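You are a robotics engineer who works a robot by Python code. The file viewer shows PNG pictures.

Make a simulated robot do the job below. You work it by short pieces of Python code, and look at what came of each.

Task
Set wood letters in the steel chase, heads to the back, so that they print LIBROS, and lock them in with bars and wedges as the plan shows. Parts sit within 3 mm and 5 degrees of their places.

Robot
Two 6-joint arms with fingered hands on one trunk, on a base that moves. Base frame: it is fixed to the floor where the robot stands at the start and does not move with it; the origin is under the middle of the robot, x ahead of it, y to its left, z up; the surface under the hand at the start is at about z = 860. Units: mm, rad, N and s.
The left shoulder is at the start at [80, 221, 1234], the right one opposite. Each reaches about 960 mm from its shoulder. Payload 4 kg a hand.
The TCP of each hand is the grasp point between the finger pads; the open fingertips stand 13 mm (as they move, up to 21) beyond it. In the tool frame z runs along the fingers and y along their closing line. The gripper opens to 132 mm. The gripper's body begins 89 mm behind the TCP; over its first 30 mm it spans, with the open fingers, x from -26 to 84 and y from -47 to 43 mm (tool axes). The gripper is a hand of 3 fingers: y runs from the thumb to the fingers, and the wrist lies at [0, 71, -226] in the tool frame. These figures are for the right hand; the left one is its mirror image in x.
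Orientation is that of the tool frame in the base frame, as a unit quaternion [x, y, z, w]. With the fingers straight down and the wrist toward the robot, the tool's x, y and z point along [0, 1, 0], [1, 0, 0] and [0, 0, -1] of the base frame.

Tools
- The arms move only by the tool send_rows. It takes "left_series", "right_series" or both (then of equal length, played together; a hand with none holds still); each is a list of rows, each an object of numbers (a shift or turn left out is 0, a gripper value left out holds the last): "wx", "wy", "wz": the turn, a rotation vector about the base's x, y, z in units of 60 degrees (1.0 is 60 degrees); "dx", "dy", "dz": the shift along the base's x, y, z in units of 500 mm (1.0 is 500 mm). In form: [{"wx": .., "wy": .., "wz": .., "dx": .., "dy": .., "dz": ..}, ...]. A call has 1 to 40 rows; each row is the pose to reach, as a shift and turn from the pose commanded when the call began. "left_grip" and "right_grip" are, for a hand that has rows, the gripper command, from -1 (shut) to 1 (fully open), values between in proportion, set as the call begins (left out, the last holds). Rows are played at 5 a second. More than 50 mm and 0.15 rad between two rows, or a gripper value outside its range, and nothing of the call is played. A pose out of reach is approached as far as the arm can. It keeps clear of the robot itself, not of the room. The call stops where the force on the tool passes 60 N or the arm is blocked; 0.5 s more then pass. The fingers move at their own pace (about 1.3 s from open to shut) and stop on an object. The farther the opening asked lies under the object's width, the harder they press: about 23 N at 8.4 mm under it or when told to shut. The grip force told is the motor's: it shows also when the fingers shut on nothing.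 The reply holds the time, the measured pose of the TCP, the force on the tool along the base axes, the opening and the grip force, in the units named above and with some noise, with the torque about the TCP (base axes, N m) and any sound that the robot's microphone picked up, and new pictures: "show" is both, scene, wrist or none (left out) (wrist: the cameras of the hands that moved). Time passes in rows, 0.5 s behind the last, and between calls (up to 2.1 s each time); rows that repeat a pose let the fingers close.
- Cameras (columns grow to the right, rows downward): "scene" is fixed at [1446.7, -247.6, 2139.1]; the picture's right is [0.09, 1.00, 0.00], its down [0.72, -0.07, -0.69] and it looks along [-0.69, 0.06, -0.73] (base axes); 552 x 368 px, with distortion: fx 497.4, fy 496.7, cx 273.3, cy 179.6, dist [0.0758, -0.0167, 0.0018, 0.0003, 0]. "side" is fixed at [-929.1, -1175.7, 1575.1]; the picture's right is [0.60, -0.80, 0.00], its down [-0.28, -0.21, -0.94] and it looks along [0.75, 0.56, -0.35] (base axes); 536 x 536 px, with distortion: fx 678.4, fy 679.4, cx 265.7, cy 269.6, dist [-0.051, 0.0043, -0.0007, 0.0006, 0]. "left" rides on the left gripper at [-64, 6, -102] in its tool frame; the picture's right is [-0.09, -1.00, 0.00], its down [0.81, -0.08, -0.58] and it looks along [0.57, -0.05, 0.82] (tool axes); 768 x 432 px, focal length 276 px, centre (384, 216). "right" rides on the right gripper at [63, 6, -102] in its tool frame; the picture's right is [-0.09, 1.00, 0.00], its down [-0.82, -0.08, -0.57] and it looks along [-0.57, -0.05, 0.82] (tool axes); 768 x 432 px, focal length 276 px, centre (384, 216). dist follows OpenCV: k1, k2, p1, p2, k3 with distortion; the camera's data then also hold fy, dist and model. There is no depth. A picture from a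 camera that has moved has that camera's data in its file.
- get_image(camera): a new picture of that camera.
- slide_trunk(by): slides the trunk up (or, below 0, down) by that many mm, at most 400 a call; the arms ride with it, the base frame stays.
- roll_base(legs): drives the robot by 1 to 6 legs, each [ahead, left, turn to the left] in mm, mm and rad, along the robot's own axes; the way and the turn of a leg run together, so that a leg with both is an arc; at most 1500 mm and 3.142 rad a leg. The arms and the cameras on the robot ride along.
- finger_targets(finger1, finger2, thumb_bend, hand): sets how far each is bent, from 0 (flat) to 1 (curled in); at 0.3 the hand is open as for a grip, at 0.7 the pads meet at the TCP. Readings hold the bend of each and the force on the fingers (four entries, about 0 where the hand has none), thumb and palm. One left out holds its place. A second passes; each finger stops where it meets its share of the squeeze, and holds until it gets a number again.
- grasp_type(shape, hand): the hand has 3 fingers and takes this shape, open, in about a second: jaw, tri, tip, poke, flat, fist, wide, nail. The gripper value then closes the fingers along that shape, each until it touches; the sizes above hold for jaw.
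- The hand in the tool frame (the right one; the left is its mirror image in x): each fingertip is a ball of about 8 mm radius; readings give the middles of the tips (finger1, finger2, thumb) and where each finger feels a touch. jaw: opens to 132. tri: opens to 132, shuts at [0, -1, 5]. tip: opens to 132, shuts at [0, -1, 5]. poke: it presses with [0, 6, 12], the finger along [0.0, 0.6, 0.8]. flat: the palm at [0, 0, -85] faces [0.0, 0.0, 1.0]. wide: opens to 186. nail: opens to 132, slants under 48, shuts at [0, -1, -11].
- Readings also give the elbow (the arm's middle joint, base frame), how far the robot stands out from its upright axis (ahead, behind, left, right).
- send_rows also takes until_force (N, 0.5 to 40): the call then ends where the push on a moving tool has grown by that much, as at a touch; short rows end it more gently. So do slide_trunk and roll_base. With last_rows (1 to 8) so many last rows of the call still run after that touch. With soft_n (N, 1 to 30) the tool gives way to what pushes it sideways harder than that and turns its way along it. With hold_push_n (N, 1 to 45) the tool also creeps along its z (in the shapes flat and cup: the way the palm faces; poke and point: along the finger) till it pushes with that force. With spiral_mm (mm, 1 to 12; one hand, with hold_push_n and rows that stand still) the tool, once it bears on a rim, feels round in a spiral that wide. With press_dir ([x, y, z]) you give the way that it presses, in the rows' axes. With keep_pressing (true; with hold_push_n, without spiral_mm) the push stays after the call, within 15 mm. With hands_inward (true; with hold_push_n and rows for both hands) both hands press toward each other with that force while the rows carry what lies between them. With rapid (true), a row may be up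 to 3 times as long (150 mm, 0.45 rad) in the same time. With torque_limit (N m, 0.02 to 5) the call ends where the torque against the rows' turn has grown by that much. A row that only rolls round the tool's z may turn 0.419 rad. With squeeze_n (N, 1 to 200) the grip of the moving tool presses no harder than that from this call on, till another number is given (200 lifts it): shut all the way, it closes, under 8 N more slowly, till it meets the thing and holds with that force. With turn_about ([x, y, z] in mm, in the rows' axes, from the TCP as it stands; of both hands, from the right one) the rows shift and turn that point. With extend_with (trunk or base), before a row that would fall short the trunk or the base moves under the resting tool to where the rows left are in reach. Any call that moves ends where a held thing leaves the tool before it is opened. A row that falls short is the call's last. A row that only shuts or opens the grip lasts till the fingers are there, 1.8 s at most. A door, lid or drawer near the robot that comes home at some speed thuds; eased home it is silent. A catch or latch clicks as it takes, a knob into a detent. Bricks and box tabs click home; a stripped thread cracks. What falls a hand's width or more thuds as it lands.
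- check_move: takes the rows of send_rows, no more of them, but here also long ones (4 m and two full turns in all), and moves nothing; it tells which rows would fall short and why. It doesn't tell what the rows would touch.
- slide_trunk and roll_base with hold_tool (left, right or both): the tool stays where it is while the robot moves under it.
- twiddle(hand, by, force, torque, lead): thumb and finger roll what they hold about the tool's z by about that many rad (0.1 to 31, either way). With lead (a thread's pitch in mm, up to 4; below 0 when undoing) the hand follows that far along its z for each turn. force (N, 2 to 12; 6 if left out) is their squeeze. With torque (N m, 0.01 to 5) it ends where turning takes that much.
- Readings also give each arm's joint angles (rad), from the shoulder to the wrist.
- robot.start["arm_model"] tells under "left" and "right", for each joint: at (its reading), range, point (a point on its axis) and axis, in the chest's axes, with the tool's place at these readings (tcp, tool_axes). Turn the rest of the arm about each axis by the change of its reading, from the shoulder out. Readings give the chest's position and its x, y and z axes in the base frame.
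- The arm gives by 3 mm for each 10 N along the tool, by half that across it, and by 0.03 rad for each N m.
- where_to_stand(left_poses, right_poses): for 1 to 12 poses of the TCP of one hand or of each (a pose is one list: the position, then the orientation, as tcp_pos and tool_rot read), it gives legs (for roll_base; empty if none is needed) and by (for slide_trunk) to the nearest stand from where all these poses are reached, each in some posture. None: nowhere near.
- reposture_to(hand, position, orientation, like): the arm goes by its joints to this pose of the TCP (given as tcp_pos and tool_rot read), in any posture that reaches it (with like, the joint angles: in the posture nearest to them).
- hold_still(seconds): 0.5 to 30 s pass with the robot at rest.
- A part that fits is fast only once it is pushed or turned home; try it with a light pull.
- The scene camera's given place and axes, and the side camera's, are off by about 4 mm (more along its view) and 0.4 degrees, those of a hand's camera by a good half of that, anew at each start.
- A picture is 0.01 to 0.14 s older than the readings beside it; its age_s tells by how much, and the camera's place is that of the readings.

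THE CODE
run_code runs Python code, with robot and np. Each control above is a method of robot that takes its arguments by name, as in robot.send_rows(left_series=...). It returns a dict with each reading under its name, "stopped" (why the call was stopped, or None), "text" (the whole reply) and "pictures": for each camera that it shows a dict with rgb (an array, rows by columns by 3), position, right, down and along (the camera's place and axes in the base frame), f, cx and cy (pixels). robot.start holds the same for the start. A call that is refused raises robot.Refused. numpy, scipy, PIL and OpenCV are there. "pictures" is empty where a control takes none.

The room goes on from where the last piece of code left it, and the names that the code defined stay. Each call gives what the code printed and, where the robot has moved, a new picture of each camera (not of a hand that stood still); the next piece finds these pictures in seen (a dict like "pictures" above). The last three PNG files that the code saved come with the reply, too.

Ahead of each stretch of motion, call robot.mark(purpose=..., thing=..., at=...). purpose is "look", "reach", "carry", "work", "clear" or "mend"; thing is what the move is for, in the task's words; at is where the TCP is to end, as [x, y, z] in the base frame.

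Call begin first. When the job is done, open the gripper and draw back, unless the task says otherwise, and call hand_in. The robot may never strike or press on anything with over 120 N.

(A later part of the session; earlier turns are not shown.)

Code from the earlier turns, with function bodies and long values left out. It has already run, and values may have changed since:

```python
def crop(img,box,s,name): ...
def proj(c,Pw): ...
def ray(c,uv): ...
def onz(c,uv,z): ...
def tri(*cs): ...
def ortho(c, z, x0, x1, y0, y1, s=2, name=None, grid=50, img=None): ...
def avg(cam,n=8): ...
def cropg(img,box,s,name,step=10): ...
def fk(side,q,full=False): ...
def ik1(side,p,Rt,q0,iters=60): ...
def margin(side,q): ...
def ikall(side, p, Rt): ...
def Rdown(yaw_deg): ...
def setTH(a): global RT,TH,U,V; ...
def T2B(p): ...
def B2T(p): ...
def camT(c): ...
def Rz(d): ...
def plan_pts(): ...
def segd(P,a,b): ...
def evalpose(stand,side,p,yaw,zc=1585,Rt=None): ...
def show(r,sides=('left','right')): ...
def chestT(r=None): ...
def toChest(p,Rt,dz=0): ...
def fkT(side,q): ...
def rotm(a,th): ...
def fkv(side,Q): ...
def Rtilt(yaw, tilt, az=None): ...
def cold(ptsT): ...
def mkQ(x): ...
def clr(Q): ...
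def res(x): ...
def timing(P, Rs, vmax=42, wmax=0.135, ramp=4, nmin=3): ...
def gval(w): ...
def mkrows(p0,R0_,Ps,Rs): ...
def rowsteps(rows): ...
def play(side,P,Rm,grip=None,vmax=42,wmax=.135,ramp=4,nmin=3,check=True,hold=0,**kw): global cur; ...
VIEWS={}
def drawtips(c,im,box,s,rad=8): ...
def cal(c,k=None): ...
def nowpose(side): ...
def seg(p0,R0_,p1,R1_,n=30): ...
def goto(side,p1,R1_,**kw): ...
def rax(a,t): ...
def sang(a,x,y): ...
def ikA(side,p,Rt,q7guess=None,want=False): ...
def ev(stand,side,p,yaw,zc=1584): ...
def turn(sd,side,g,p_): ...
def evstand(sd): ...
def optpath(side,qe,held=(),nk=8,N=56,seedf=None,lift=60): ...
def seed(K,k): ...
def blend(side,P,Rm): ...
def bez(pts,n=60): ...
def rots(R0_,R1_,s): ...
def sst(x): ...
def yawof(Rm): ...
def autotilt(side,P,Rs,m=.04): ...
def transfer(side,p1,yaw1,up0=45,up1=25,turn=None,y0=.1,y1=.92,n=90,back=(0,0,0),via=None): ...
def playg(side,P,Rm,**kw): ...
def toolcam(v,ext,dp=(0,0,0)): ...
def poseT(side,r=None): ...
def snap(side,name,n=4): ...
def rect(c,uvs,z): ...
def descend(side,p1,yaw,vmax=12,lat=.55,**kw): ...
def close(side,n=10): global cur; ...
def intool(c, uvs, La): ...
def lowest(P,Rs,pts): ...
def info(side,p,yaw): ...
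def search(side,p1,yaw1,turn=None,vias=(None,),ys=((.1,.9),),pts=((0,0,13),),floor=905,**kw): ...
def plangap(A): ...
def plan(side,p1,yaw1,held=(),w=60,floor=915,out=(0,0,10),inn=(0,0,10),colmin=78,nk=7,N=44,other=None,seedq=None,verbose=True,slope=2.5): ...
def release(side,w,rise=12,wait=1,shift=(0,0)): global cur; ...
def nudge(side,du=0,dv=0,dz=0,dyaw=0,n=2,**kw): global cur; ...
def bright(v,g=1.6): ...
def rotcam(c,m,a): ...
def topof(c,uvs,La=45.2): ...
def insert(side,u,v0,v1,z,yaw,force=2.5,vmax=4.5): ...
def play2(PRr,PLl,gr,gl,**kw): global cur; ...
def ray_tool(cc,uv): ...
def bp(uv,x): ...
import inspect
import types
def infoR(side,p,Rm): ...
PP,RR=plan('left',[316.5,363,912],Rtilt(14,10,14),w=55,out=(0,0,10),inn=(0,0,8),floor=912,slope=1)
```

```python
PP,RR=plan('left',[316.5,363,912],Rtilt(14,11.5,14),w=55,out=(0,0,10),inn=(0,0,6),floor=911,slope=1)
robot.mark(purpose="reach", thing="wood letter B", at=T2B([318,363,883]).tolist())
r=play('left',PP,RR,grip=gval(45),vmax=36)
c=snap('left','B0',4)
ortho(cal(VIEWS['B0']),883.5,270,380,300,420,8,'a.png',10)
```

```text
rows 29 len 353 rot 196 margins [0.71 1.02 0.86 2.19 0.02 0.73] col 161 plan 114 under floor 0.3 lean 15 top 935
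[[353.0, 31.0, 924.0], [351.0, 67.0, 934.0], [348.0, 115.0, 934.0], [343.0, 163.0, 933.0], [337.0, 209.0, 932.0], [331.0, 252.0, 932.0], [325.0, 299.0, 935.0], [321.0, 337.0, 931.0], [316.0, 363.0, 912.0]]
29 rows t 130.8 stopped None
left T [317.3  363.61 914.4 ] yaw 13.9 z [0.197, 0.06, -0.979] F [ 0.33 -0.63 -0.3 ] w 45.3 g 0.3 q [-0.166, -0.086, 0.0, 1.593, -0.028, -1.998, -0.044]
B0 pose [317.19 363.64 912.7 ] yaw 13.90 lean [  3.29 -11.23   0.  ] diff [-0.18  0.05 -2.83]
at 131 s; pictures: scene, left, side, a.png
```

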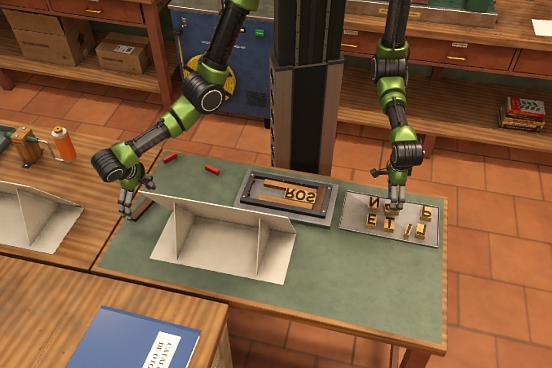

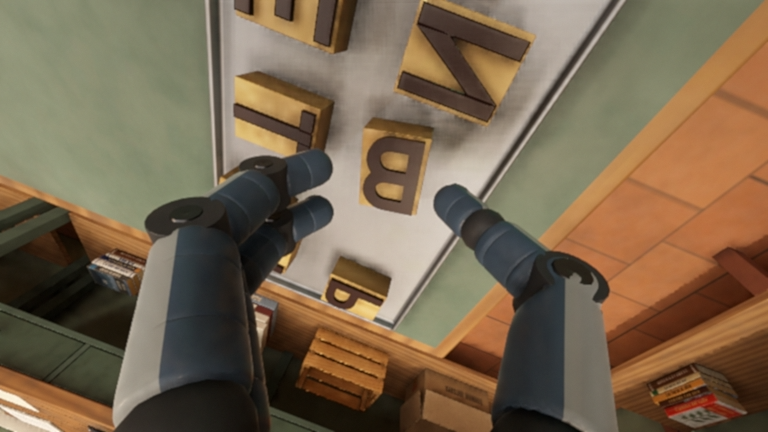

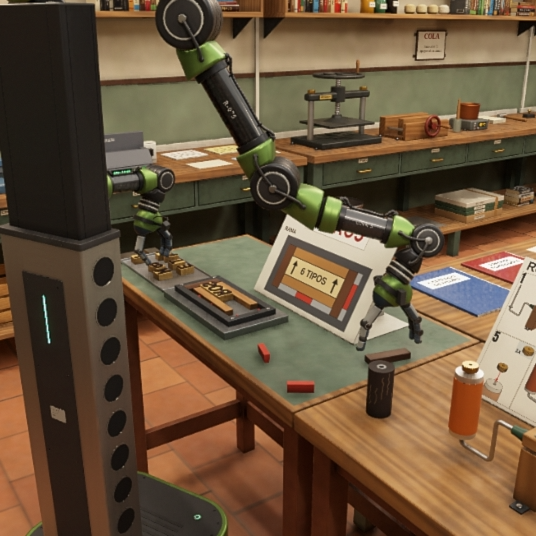

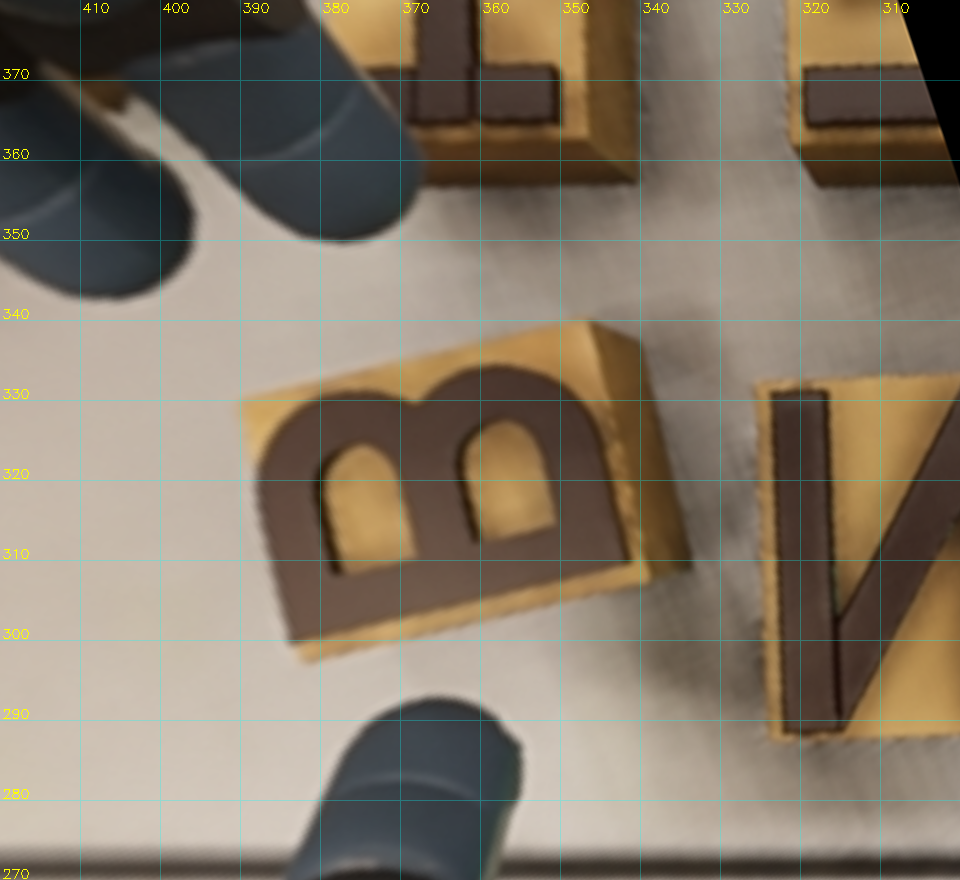

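```python
r=goto('left',[317.8,364.1,884.2],Rtilt(13.4,5.8,13.4),vmax=10,wmax=.06,ramp=2,until_force=5)
if r is not None and not r['stopped']:
    r=close('left',9)
    c=snap('left','B1',4)
    ortho(cal(VIEWS['B1']),883.5,270,380,300,420,8,'a.png',10)
```

```text
5 rows t 132.6 stopped None
left T [316.74 363.09 884.5 ] yaw 13.3 z [0.096, 0.023, -0.995] F [0.03 0.22 0.1 ] w 45.3 g 0.1 q [-0.164, 0.002, 0.0, 1.403, -0.035, -2.002, -0.059]
t 134.2 stopped None
left T [316.36 362.95 884.2 ] yaw 13.2 z [0.094, 0.026, -0.995] F [ 0.42 -0.59  0.2 ] w 31.1 g 9.4 q [-0.164, 0.003, 0.0, 1.401, -0.037, -2.002, -0.059]
[4.7, 4.6, 0.0, 0.0, 9.2, 0.0] [[-11.9, 16.4, 3.8], [11.8, 17.1, 3.7], [-0.5, -16.7, 3.5]] [[-12.5, 22.9, 4.8], [11.5, 22.7, 5.4], [-0.4, -23.9, 3.5]]
B1 pose [316.49 363.04 883.22] yaw 13.12 lean [ 1.34 -5.38  0.  ] diff [ 0.22  0.14 -1.63]
at 134 s; pictures: scene, left, side, a.png
```

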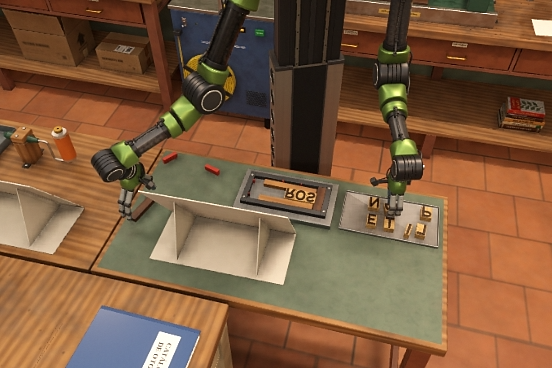

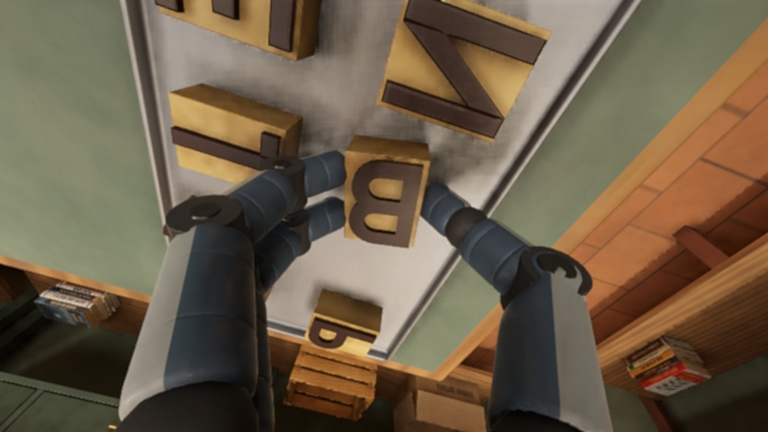

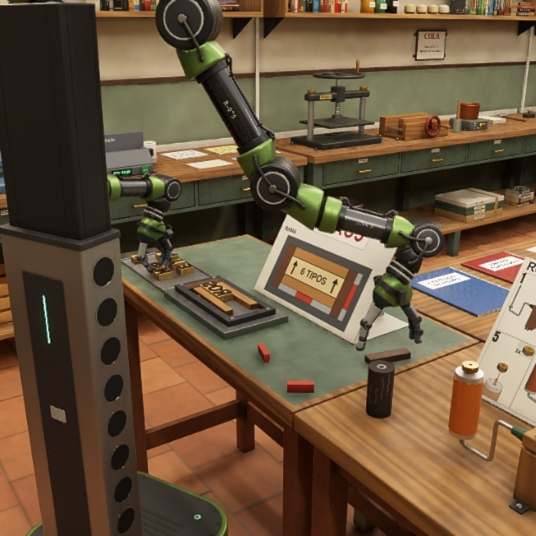

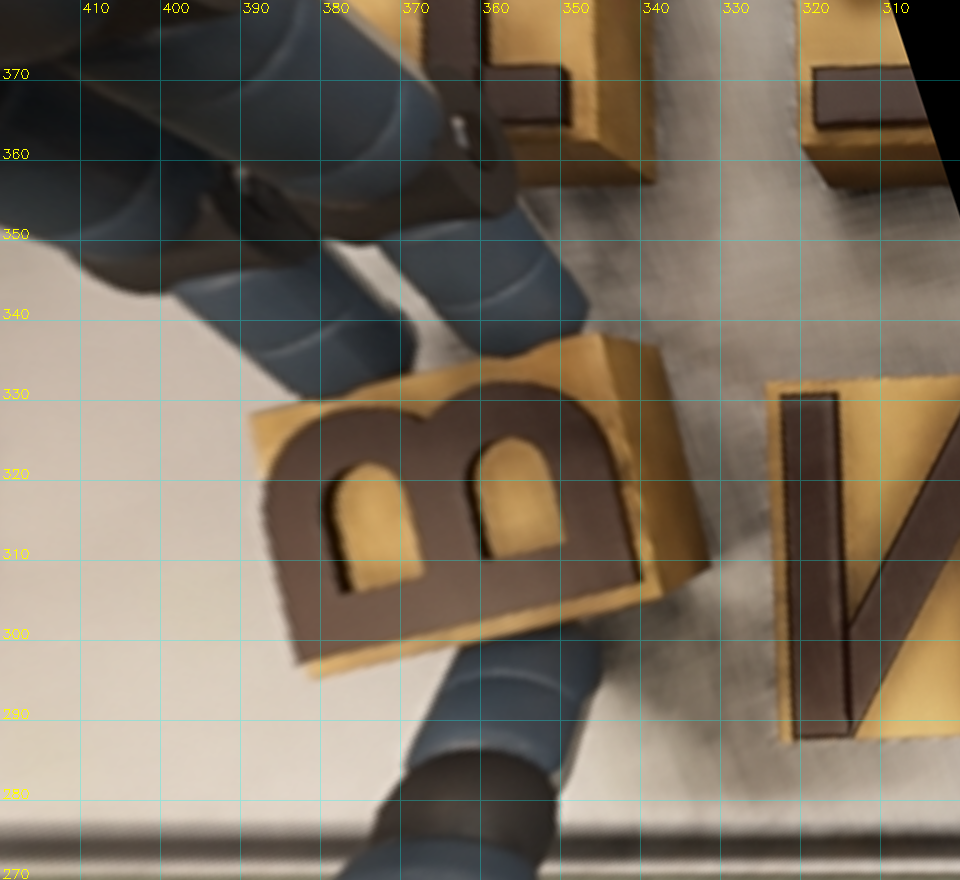

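```python
HB=[(23,15,22.5),(-23,15,22.5),(23,-19,19.5),(-23,-19,19.5)]
# B bottom corners in the tool frame from the grasp picture
c=VIEWS['B1']; bt=np.array([[328.3,388.7,863.2],[338.4,345,863.2],[305.5,337.2,863.2],[295.3,381.2,863.2]])
HB=[tuple(np.round(c['Rt'].T@(b-c['tcp']),1)) for b in bt]; print(HB)
PP,RR=plan('left',[353.7,-27.6,925],Rtilt(90.2,5.5,90.2),held=HB,w=33,out=(0,0,26),inn=(0,0,6),floor=911,slope=1)
print(np.round(PP[::10],0))
play('left',PP,RR,vmax=36,check='only')
```

```text
[(np.float64(22.3), np.float64(15.3), np.float64(21.6)), (np.float64(-22.6), np.float64(15.2), np.float64(21.6)), (np.float64(-22.7), np.float64(-18.4), np.float64(18.3)), (np.float64(22.5), np.float64(-18.4), np.float64(18.4))]
rows 16 len 438 rot 87 margins [0.8  0.99 0.82 2.22 0.01 0.93] col 154 plan 119 under floor 1.1 lean 17 top 941
[[316.0, 363.0, 883.0], [317.0, 360.0, 914.0], [320.0, 327.0, 940.0], [326.0, 267.0, 934.0], [332.0, 204.0, 933.0], [339.0, 146.0, 933.0], [345.0, 84.0, 932.0], [350.0, 23.0, 932.0], [354.0, -28.0, 925.0]]
[[316. 363. 883.]
 [316. 363. 899.]
 [318. 359. 916.]
 [319. 345. 931.]
 [321. 325. 940.]
 [324. 296. 939.]
 [326. 263. 934.]
 [329. 231. 932.]
 [333. 201. 933.]
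 [336. 171. 933.]
 [339. 140. 933.]
 [342. 109. 932.]
 [345.  78. 932.]
 [348.  47. 933.]
 [351.  18. 932.]
 [353. -12. 931.]]
ok 17 (np.float64(34.31894354653413), np.float64(0.12664691619754315))
at 134 s; pictures: scene, side
```

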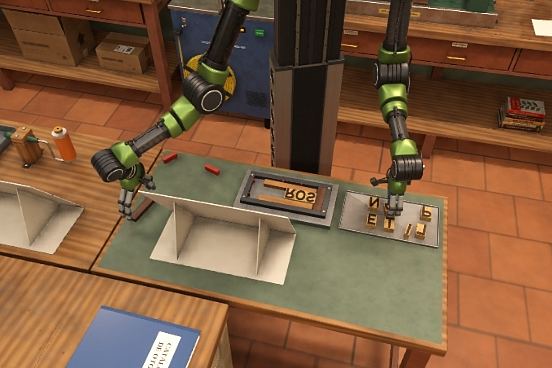

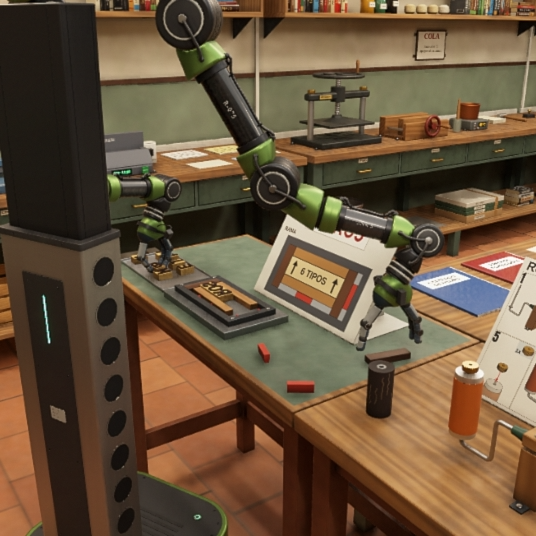

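```python
robot.mark(purpose="carry", thing="wood letter B", at=T2B([353.7,-27.6,902]).tolist())
r=play('left',PP,RR,vmax=36)
c=snap('left','B2',4)
cc=cal(VIEWS['B2'])
ztop=c['tcp'][2]+0.3; print(ztop)
ortho(cc,ztop,310,400,-80,40,8,'a.png',10)
ortho(cc,897,310,400,-80,40,8,'b.png',10)
```

```text
17 rows t 138.0 stopped None
left T [355.15 -28.89 926.5 ] yaw 90.3 z [0.003, 0.098, -0.995] F [ 0.6   0.11 -0.2 ] w 30.9 g 8.9 q [-1.075, 0.131, 0.0, 1.377, 0.515, -1.171, 2.077]
B2 pose [354.39 -28.56 925.9 ] yaw 90.25 lean [ 5.58 -0.33  0.  ] diff [-1.27  0.54 -0.99]
926.2041227763576
at 138 s; pictures: scene, left, side, a.png, b.png
```

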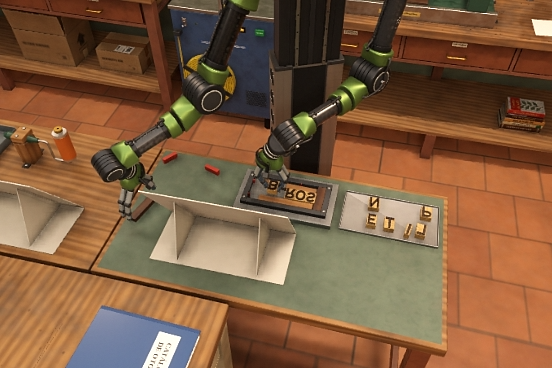

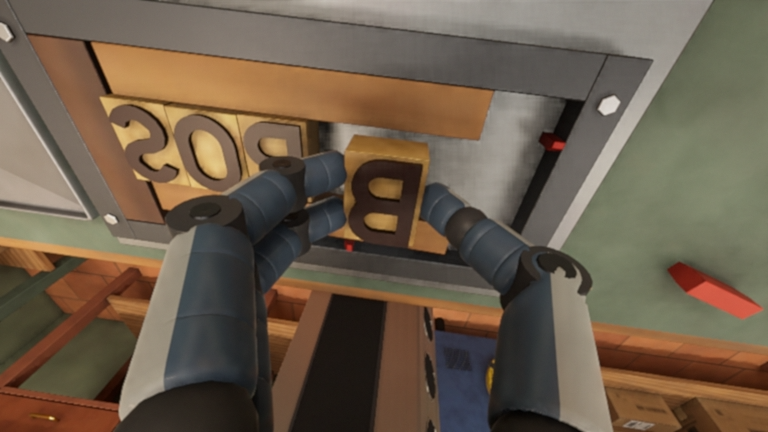

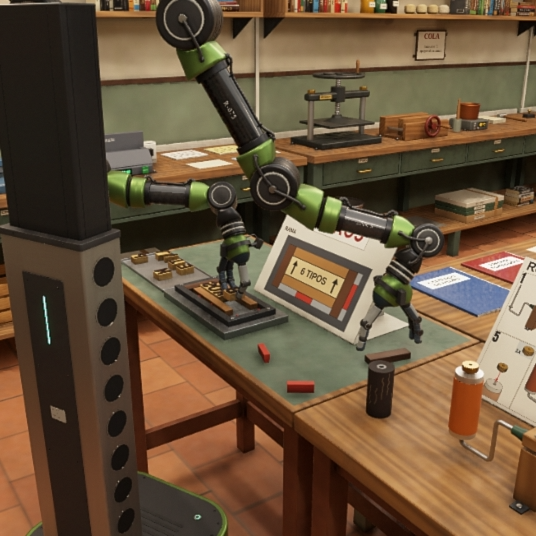

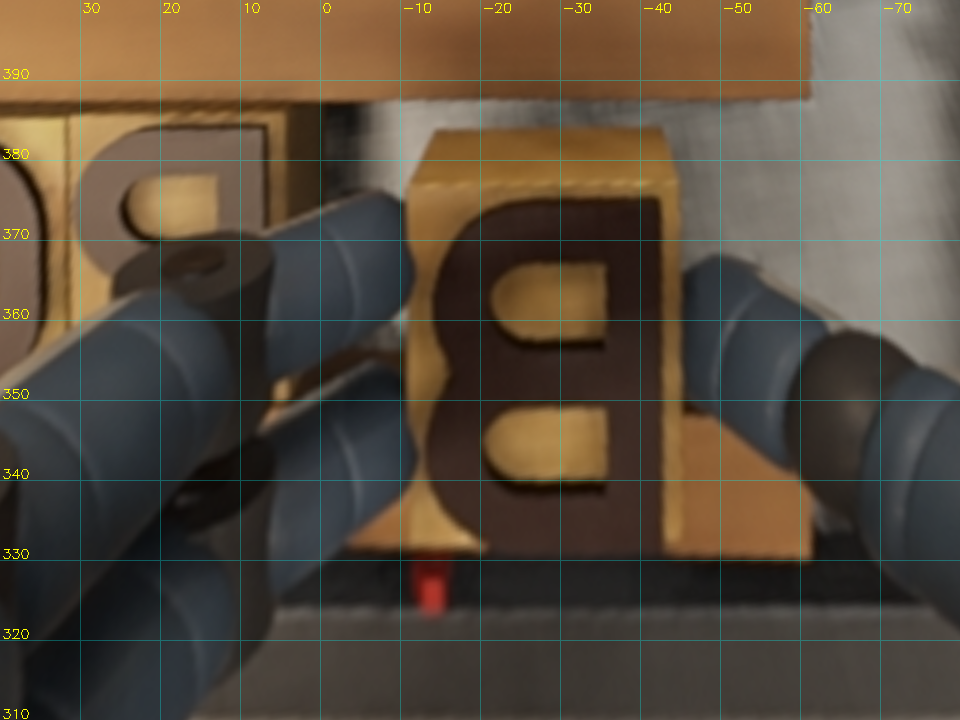

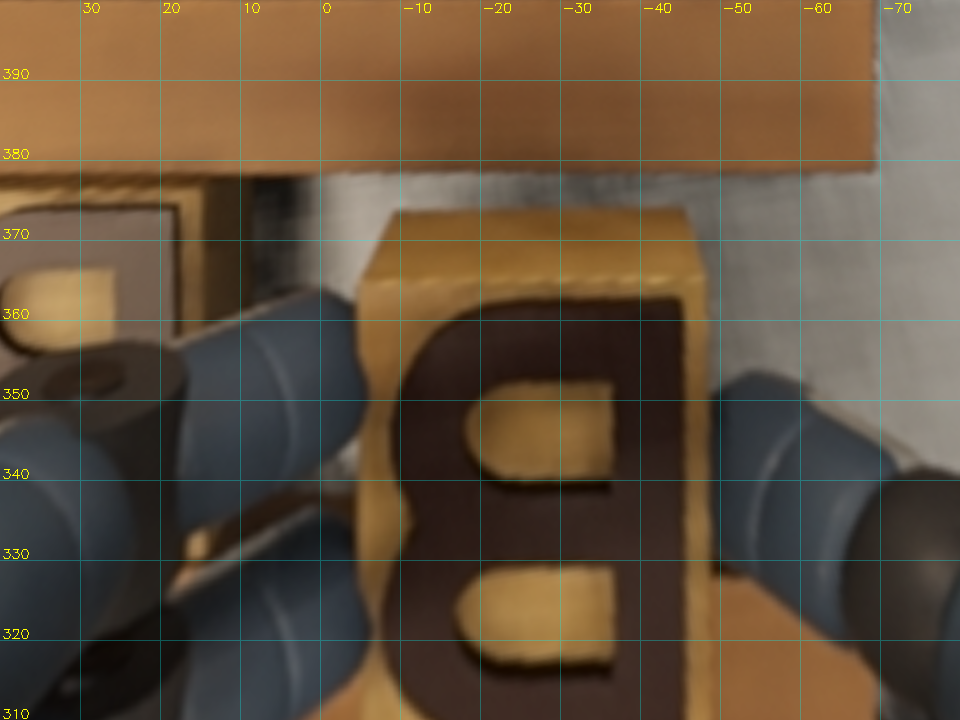

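```python
r=goto('left',[353.6,-28.0,901.0],Rtilt(90.1,5.5,90.1),vmax=5,wmax=.06,ramp=2,until_force=2.5)
c=snap('left','B3',3)
ortho(cal(VIEWS['B3']),901.3,310,400,-80,40,8,'a.png',10)
```

```text
7 rows t 139.8 stopped None
left T [353.31 -27.32 900.7 ] yaw 90.4 z [-0.005, 0.096, -0.995] F [ 0.36 -0.4  -0.2 ] w 30.9 g 9.3 q [-1.07, 0.145, 0.0, 1.285, 0.541, -1.114, 2.032]
B3 pose [354.06 -27.34 900.49] yaw 90.29 lean [5.38 0.27 0.  ] diff [ 1.24 -0.04 -0.34]
at 140 s; pictures: scene, left, side, a.png
```

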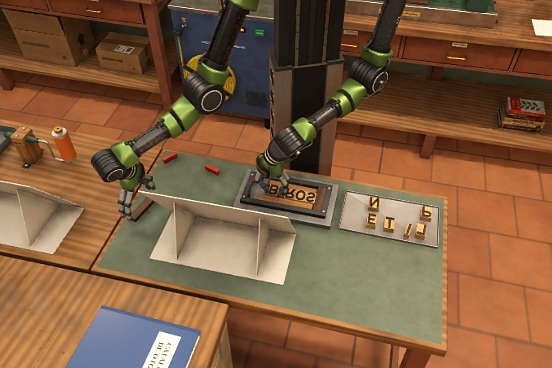

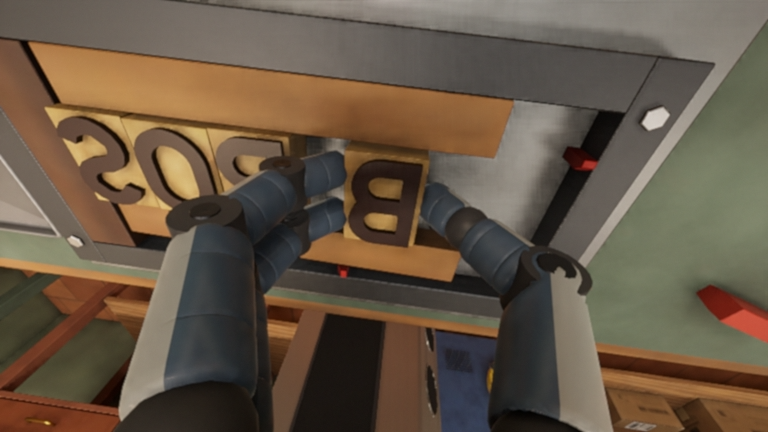

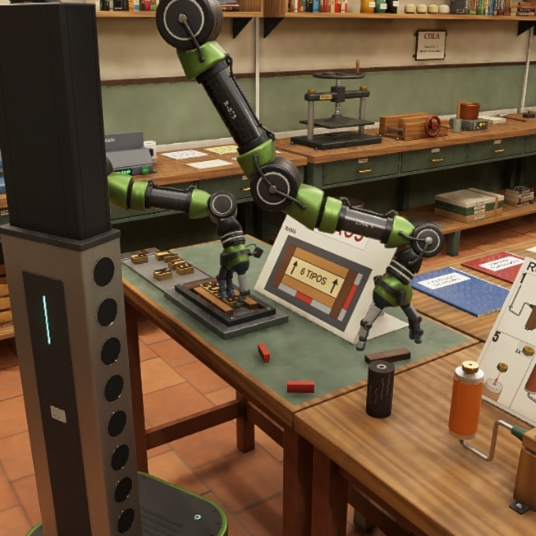

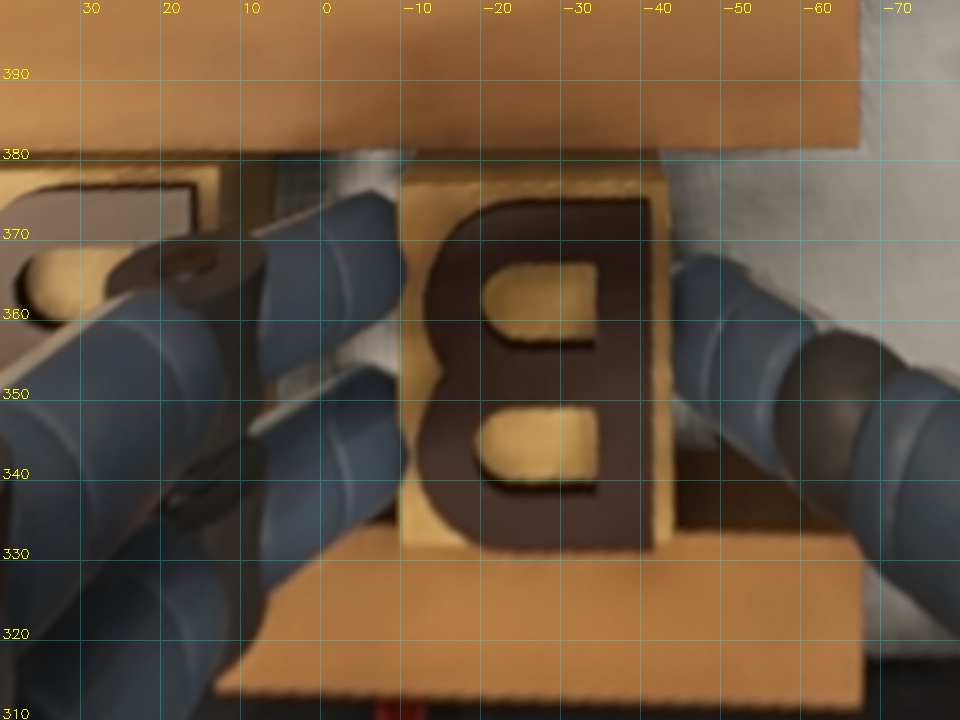

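```python
robot.mark(purpose="clear", thing="wood letter B", at=T2B([353.5,-27.5,924]).tolist())
r=release('left',38.5,rise=23)
c=snap('left','B4',3)
ortho(cal(VIEWS['B4']),901.3,310,400,-80,40,8,'c.png',10)
from PIL import Image
ims=[]
for k in ('R0','S0','S1','O0','B0'):
    cc=cal(VIEWS[k]); print(k,np.round(cc['position'],1))
    ortho(cc,870,400,445,290,420,7,'t.png',10); ims.append(np.array(Image.open('t.png').convert('RGB')))
Image.fromarray(np.vstack(ims[:3])).save('a.png'); Image.fromarray(np.vstack(ims[3:])).save('b.png')
Image.open('c.png').save('c.png')
```

```text
t 141.7 stopped None
left T [353.82 -27.24 924.2 ] yaw 90.4 z [-0.005, 0.096, -0.995] F [ 0.37  0.45 -0.5 ] w 37.8 g 0.1 q [-1.07, 0.131, 0.0, 1.37, 0.525, -1.173, 2.072]
B4 pose [352.87 -26.93 923.32] yaw 90.31 lean [5.43 0.2  0.  ] diff [-1.59  0.52 -1.46]
R0 [ 303.1  354.9 1012.3]
S0 [ 404.7  190.1 1020.5]
S1 [405.3 189.6 985.6]
O0 [ 279.3  192.9 1017.1]
B0 [ 318.4  295.  1014.6]
at 142 s; pictures: scene, left, side, a.png, b.png, c.png
```

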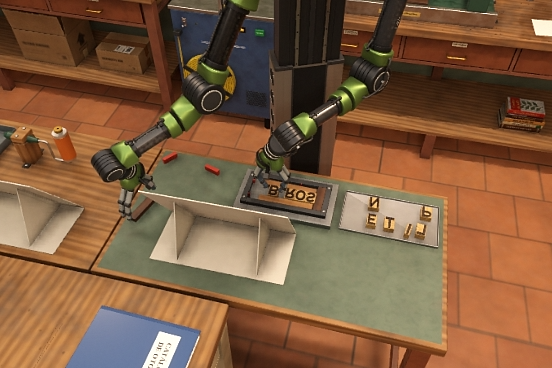

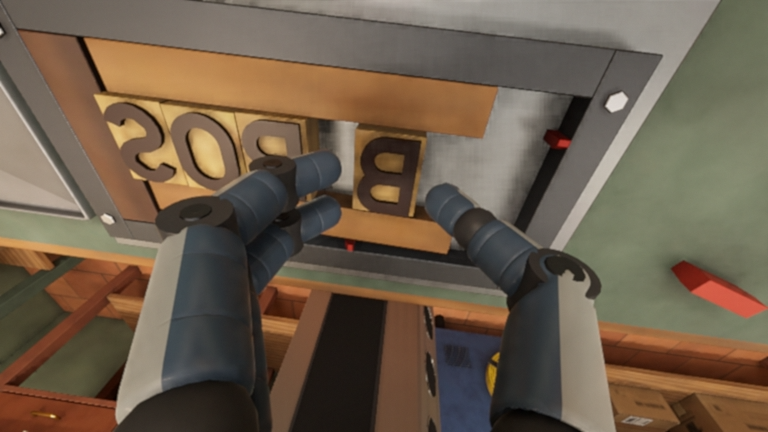

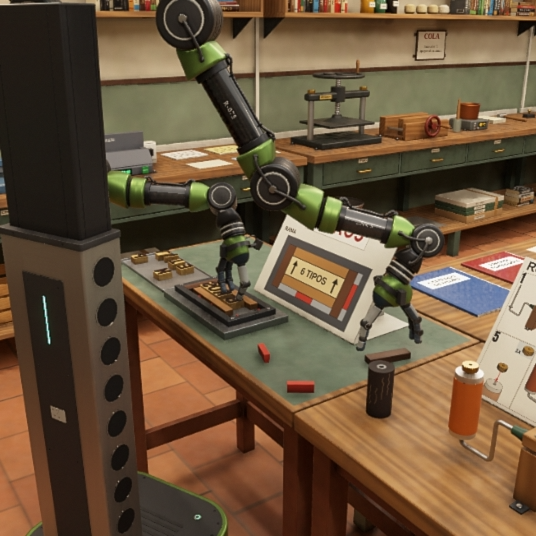

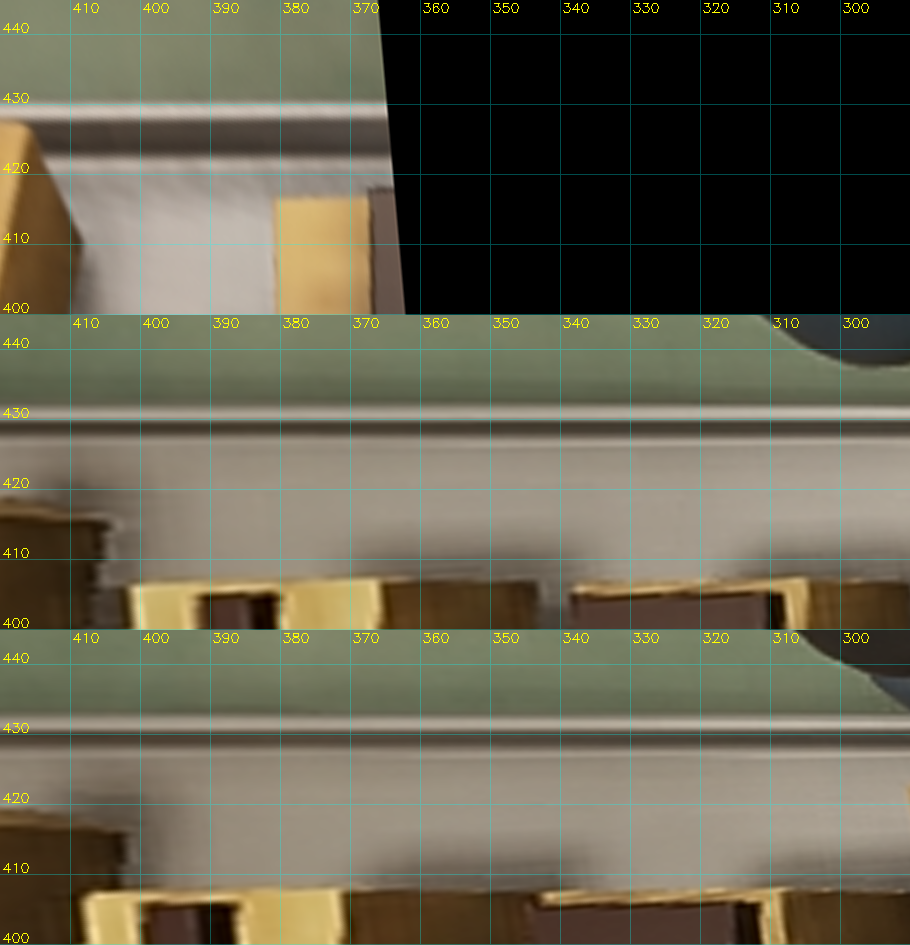

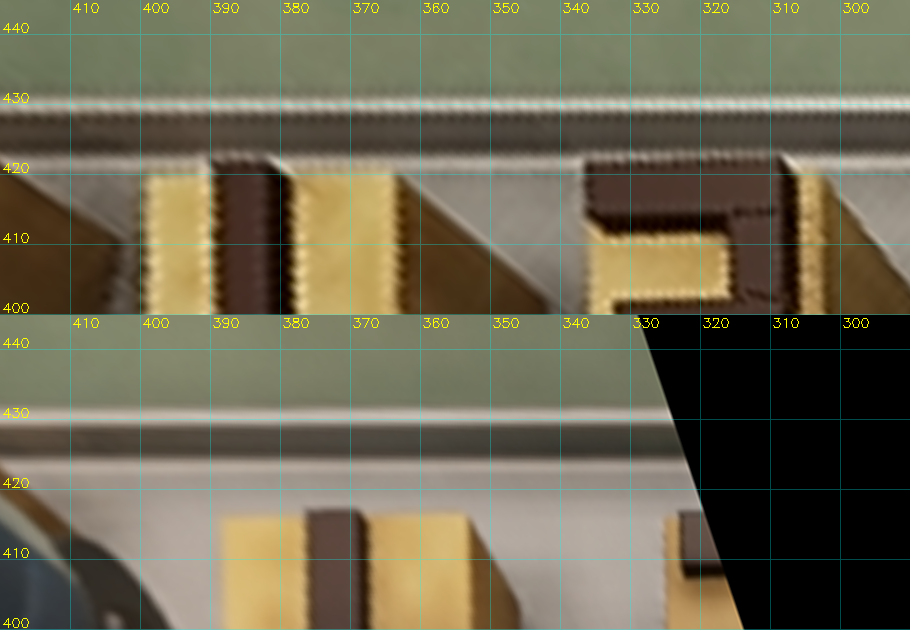

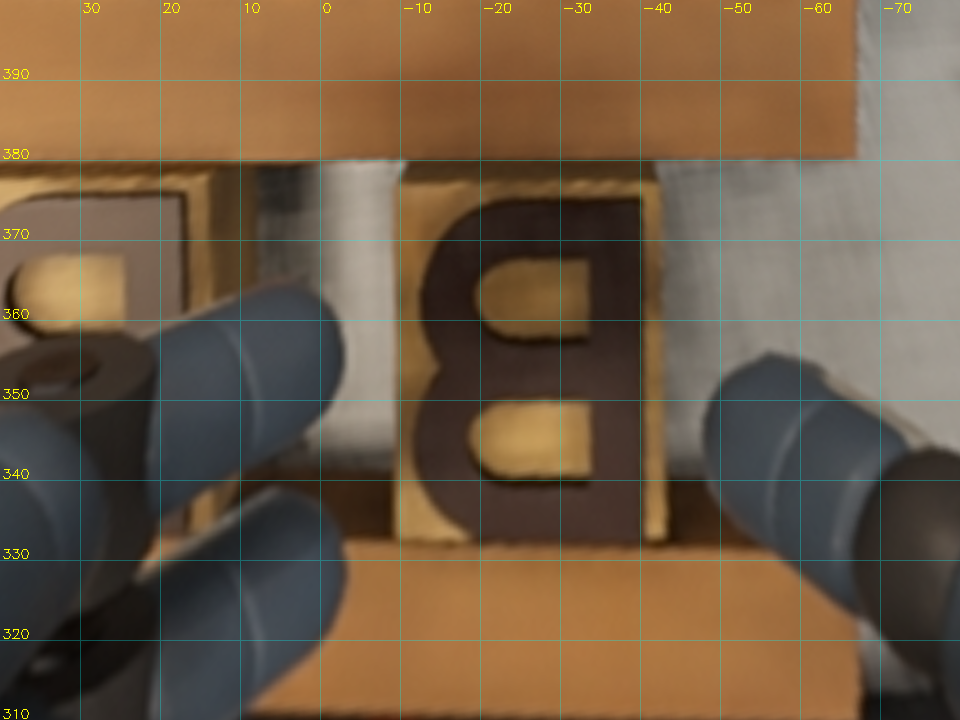

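```python
PP,RR=plan('left',[394,423.5,912],Rtilt(-9,2,5),w=55,out=(0,0,8),inn=(0,0,6),floor=912,slope=1)
robot.mark(purpose="reach", thing="wood letter I", at=T2B([394,423.5,885]).tolist())
r=play('left',PP,RR,grip=gval(55),vmax=38)
c=snap('left','I0',4)
ortho(cal(VIEWS['I0']),883.5,345,445,380,500,8,'a.png',10)
```

```text
rows 18 len 543 rot 108 margins [0.8  1.28 1.1  2.23 0.02 0.92] col 178 plan 86 under floor 4.9 lean 15 top 952
[[353.0, -27.0, 923.0], [373.0, 21.0, 931.0], [397.0, 83.0, 929.0], [420.0, 149.0, 930.0], [444.0, 217.0, 933.0], [462.0, 283.0, 929.0], [477.0, 349.0, 944.0], [453.0, 400.0, 947.0], [394.0, 424.0, 912.0]]
19 rows t 145.9 stopped None
left T [395.92 423.39 912.2 ] yaw -9.1 z [0.038, 0.002, -0.999] F [ 0.16 -0.15 -0.1 ] w 54.7 g 0.1 q [-0.143, 0.274, 0.0, 1.133, -0.312, -1.993, -0.503]
I0 pose [396.12 423.06 911.24] yaw -9.09 lean [ 0.09 -2.11  0.  ] diff [ 0.34 -0.55 -1.61]
at 146 s; pictures: scene, left, side, a.png
```

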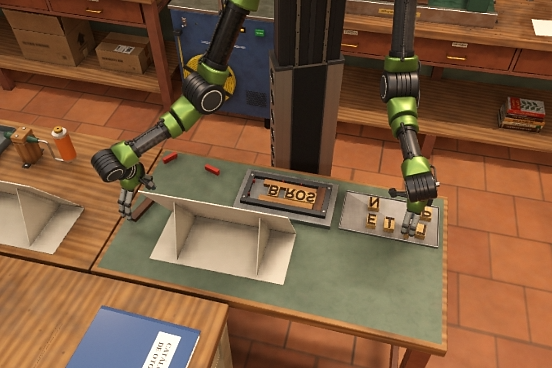

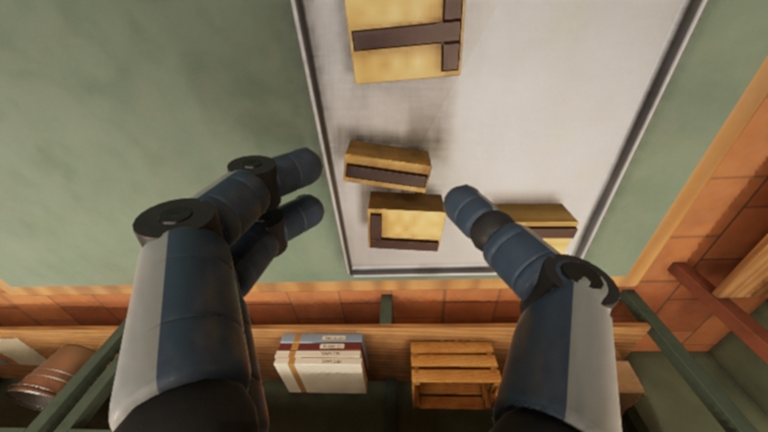

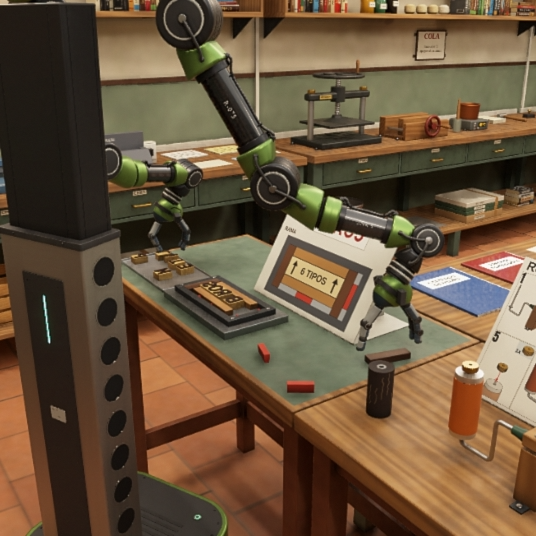

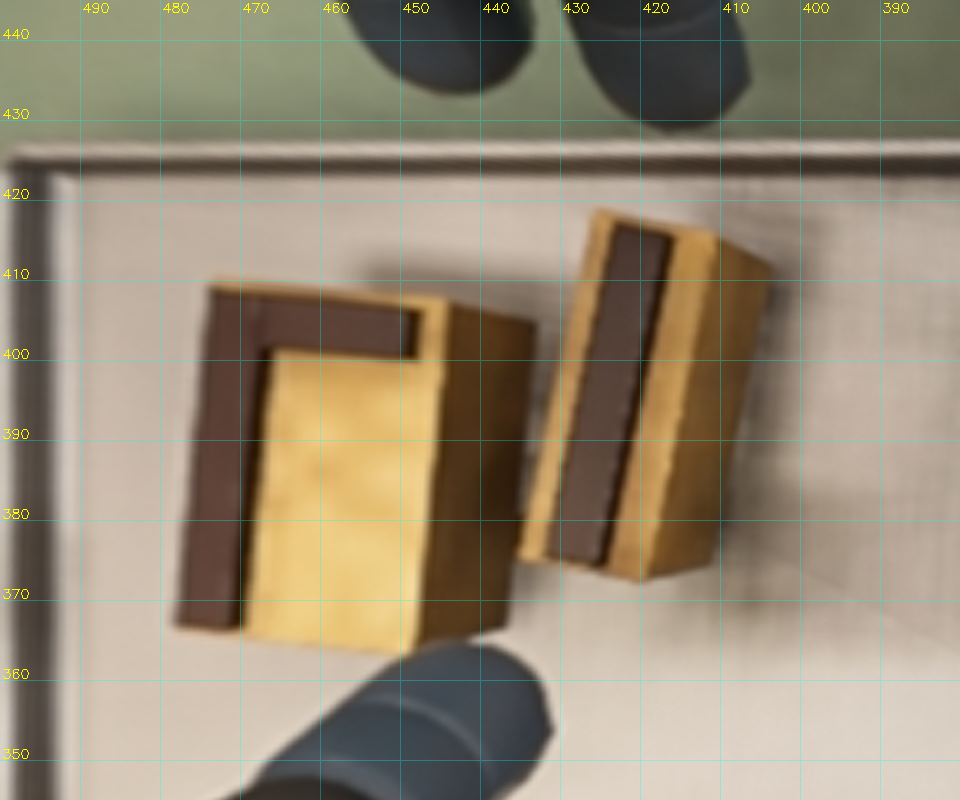

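```python
r=goto('left',[395.4,423.2,884.6],Rdown(-12),vmax=10,wmax=.06,ramp=2,until_force=5)
if r is not None and not r['stopped']:
    c=snap('left','I1a',2)
    ortho(cal(VIEWS['I1a']),883.5,345,445,380,500,8,'a.png',10)
```

```text
5 rows t 147.6 stopped None
left T [395.06 423.72 887.4 ] yaw -11.7 z [-0.002, 0.001, -1.0] F [ 0.21 -0.88 -1.3 ] w 54.7 g 0.0 q [-0.154, 0.326, 0.0, 0.974, -0.333, -1.913, -0.511]
I1a pose [394.96 423.47 886.82] yaw -11.71 lean [0.01 0.11 0.  ] diff [-0.16 -0.42 -0.96]
at 148 s; pictures: scene, left, side, a.png
```

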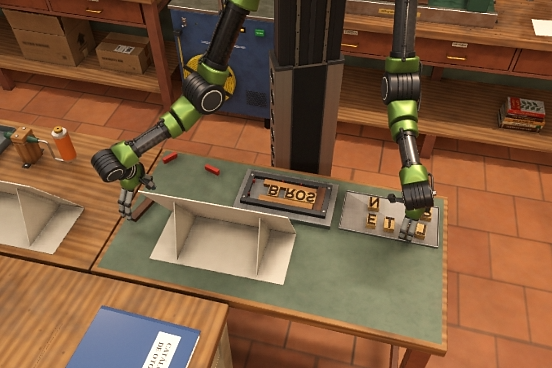

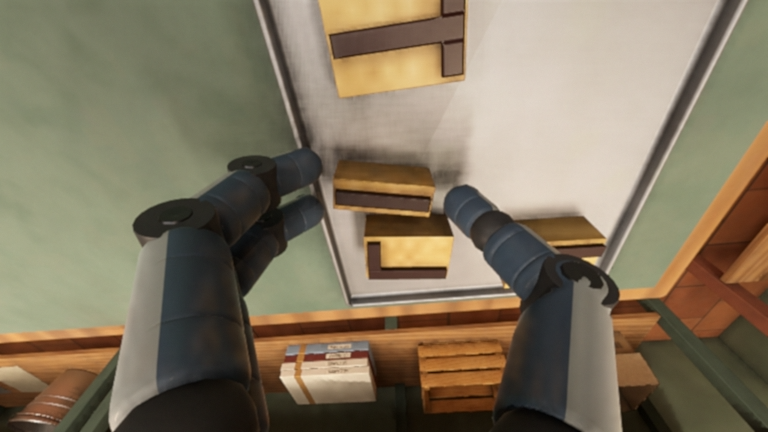

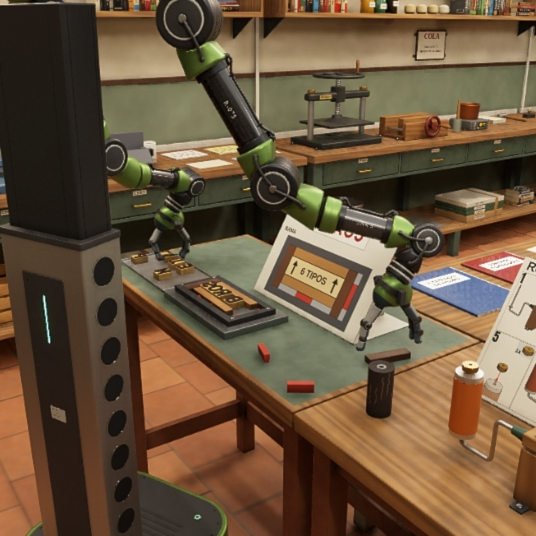

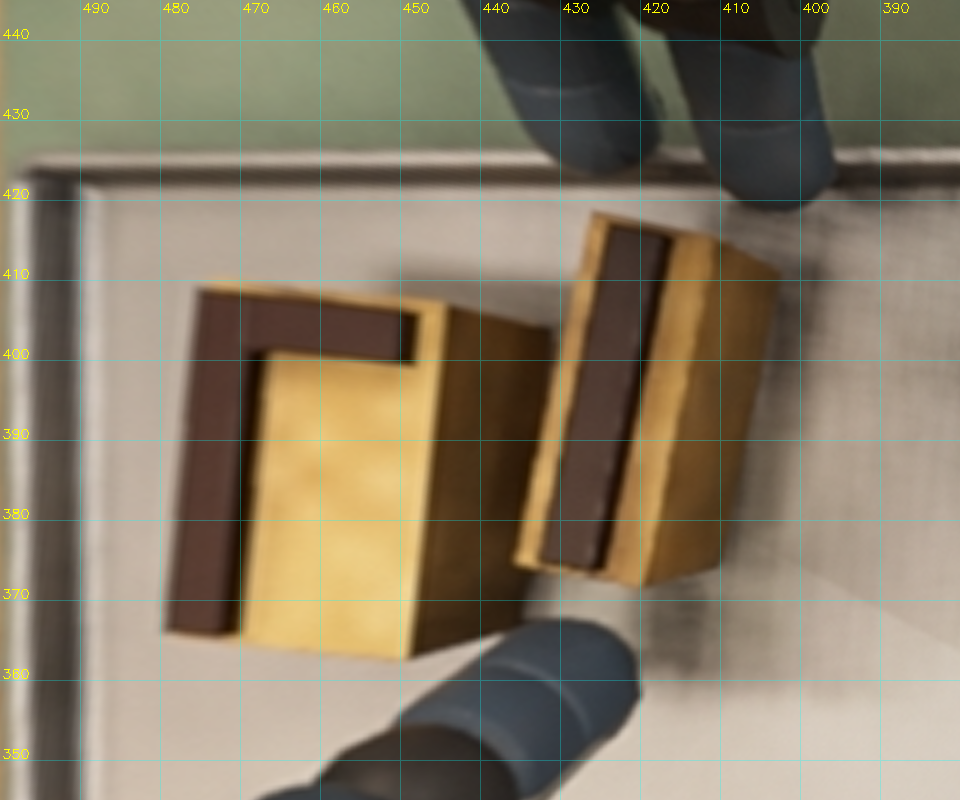

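```python
r=nudge('left',dz=-2.6,dv=-0.2,n=2,until_force=5)
r=close('left',9)
c=snap('left','I1',4)
ortho(cal(VIEWS['I1']),883.5,345,445,380,500,8,'a.png',10)
```

```text
t 148.3 stopped None
left T [392.96 424.24 883.8 ] yaw -11.7 z [0.003, 0.003, -1.0] F [ 0.4   0.67 -0.5 ] w 54.7 g 0.1 q [-0.154, 0.328, 0.0, 0.962, -0.332, -1.902, -0.508]
t 149.9 stopped None
left T [392.71 424.05 883.6 ] yaw -11.7 z [0.001, 0.002, -1.0] F [ 0.14 -0.38  0.  ] w 38.1 g 8.7 q [-0.154, 0.328, 0.0, 0.962, -0.332, -1.902, -0.506]
[0.6, 6.4, 0.0, 0.0, 6.6, 0.1] [[-4.2, 20.6, 2.7], [11.2, 24.7, 4.6], [1.1, -20.3, 3.5]] [[-11.7, 20.3, 4.5], [11.9, 30.3, 5.1], [0.2, -27.0, 3.4]]
I1 pose [393.72 423.75 883.75] yaw -11.64 lean [ 0.01 -0.01  0.  ] diff [ 1.69 -0.49  0.25]
at 150 s; pictures: scene, left, side, a.png
```

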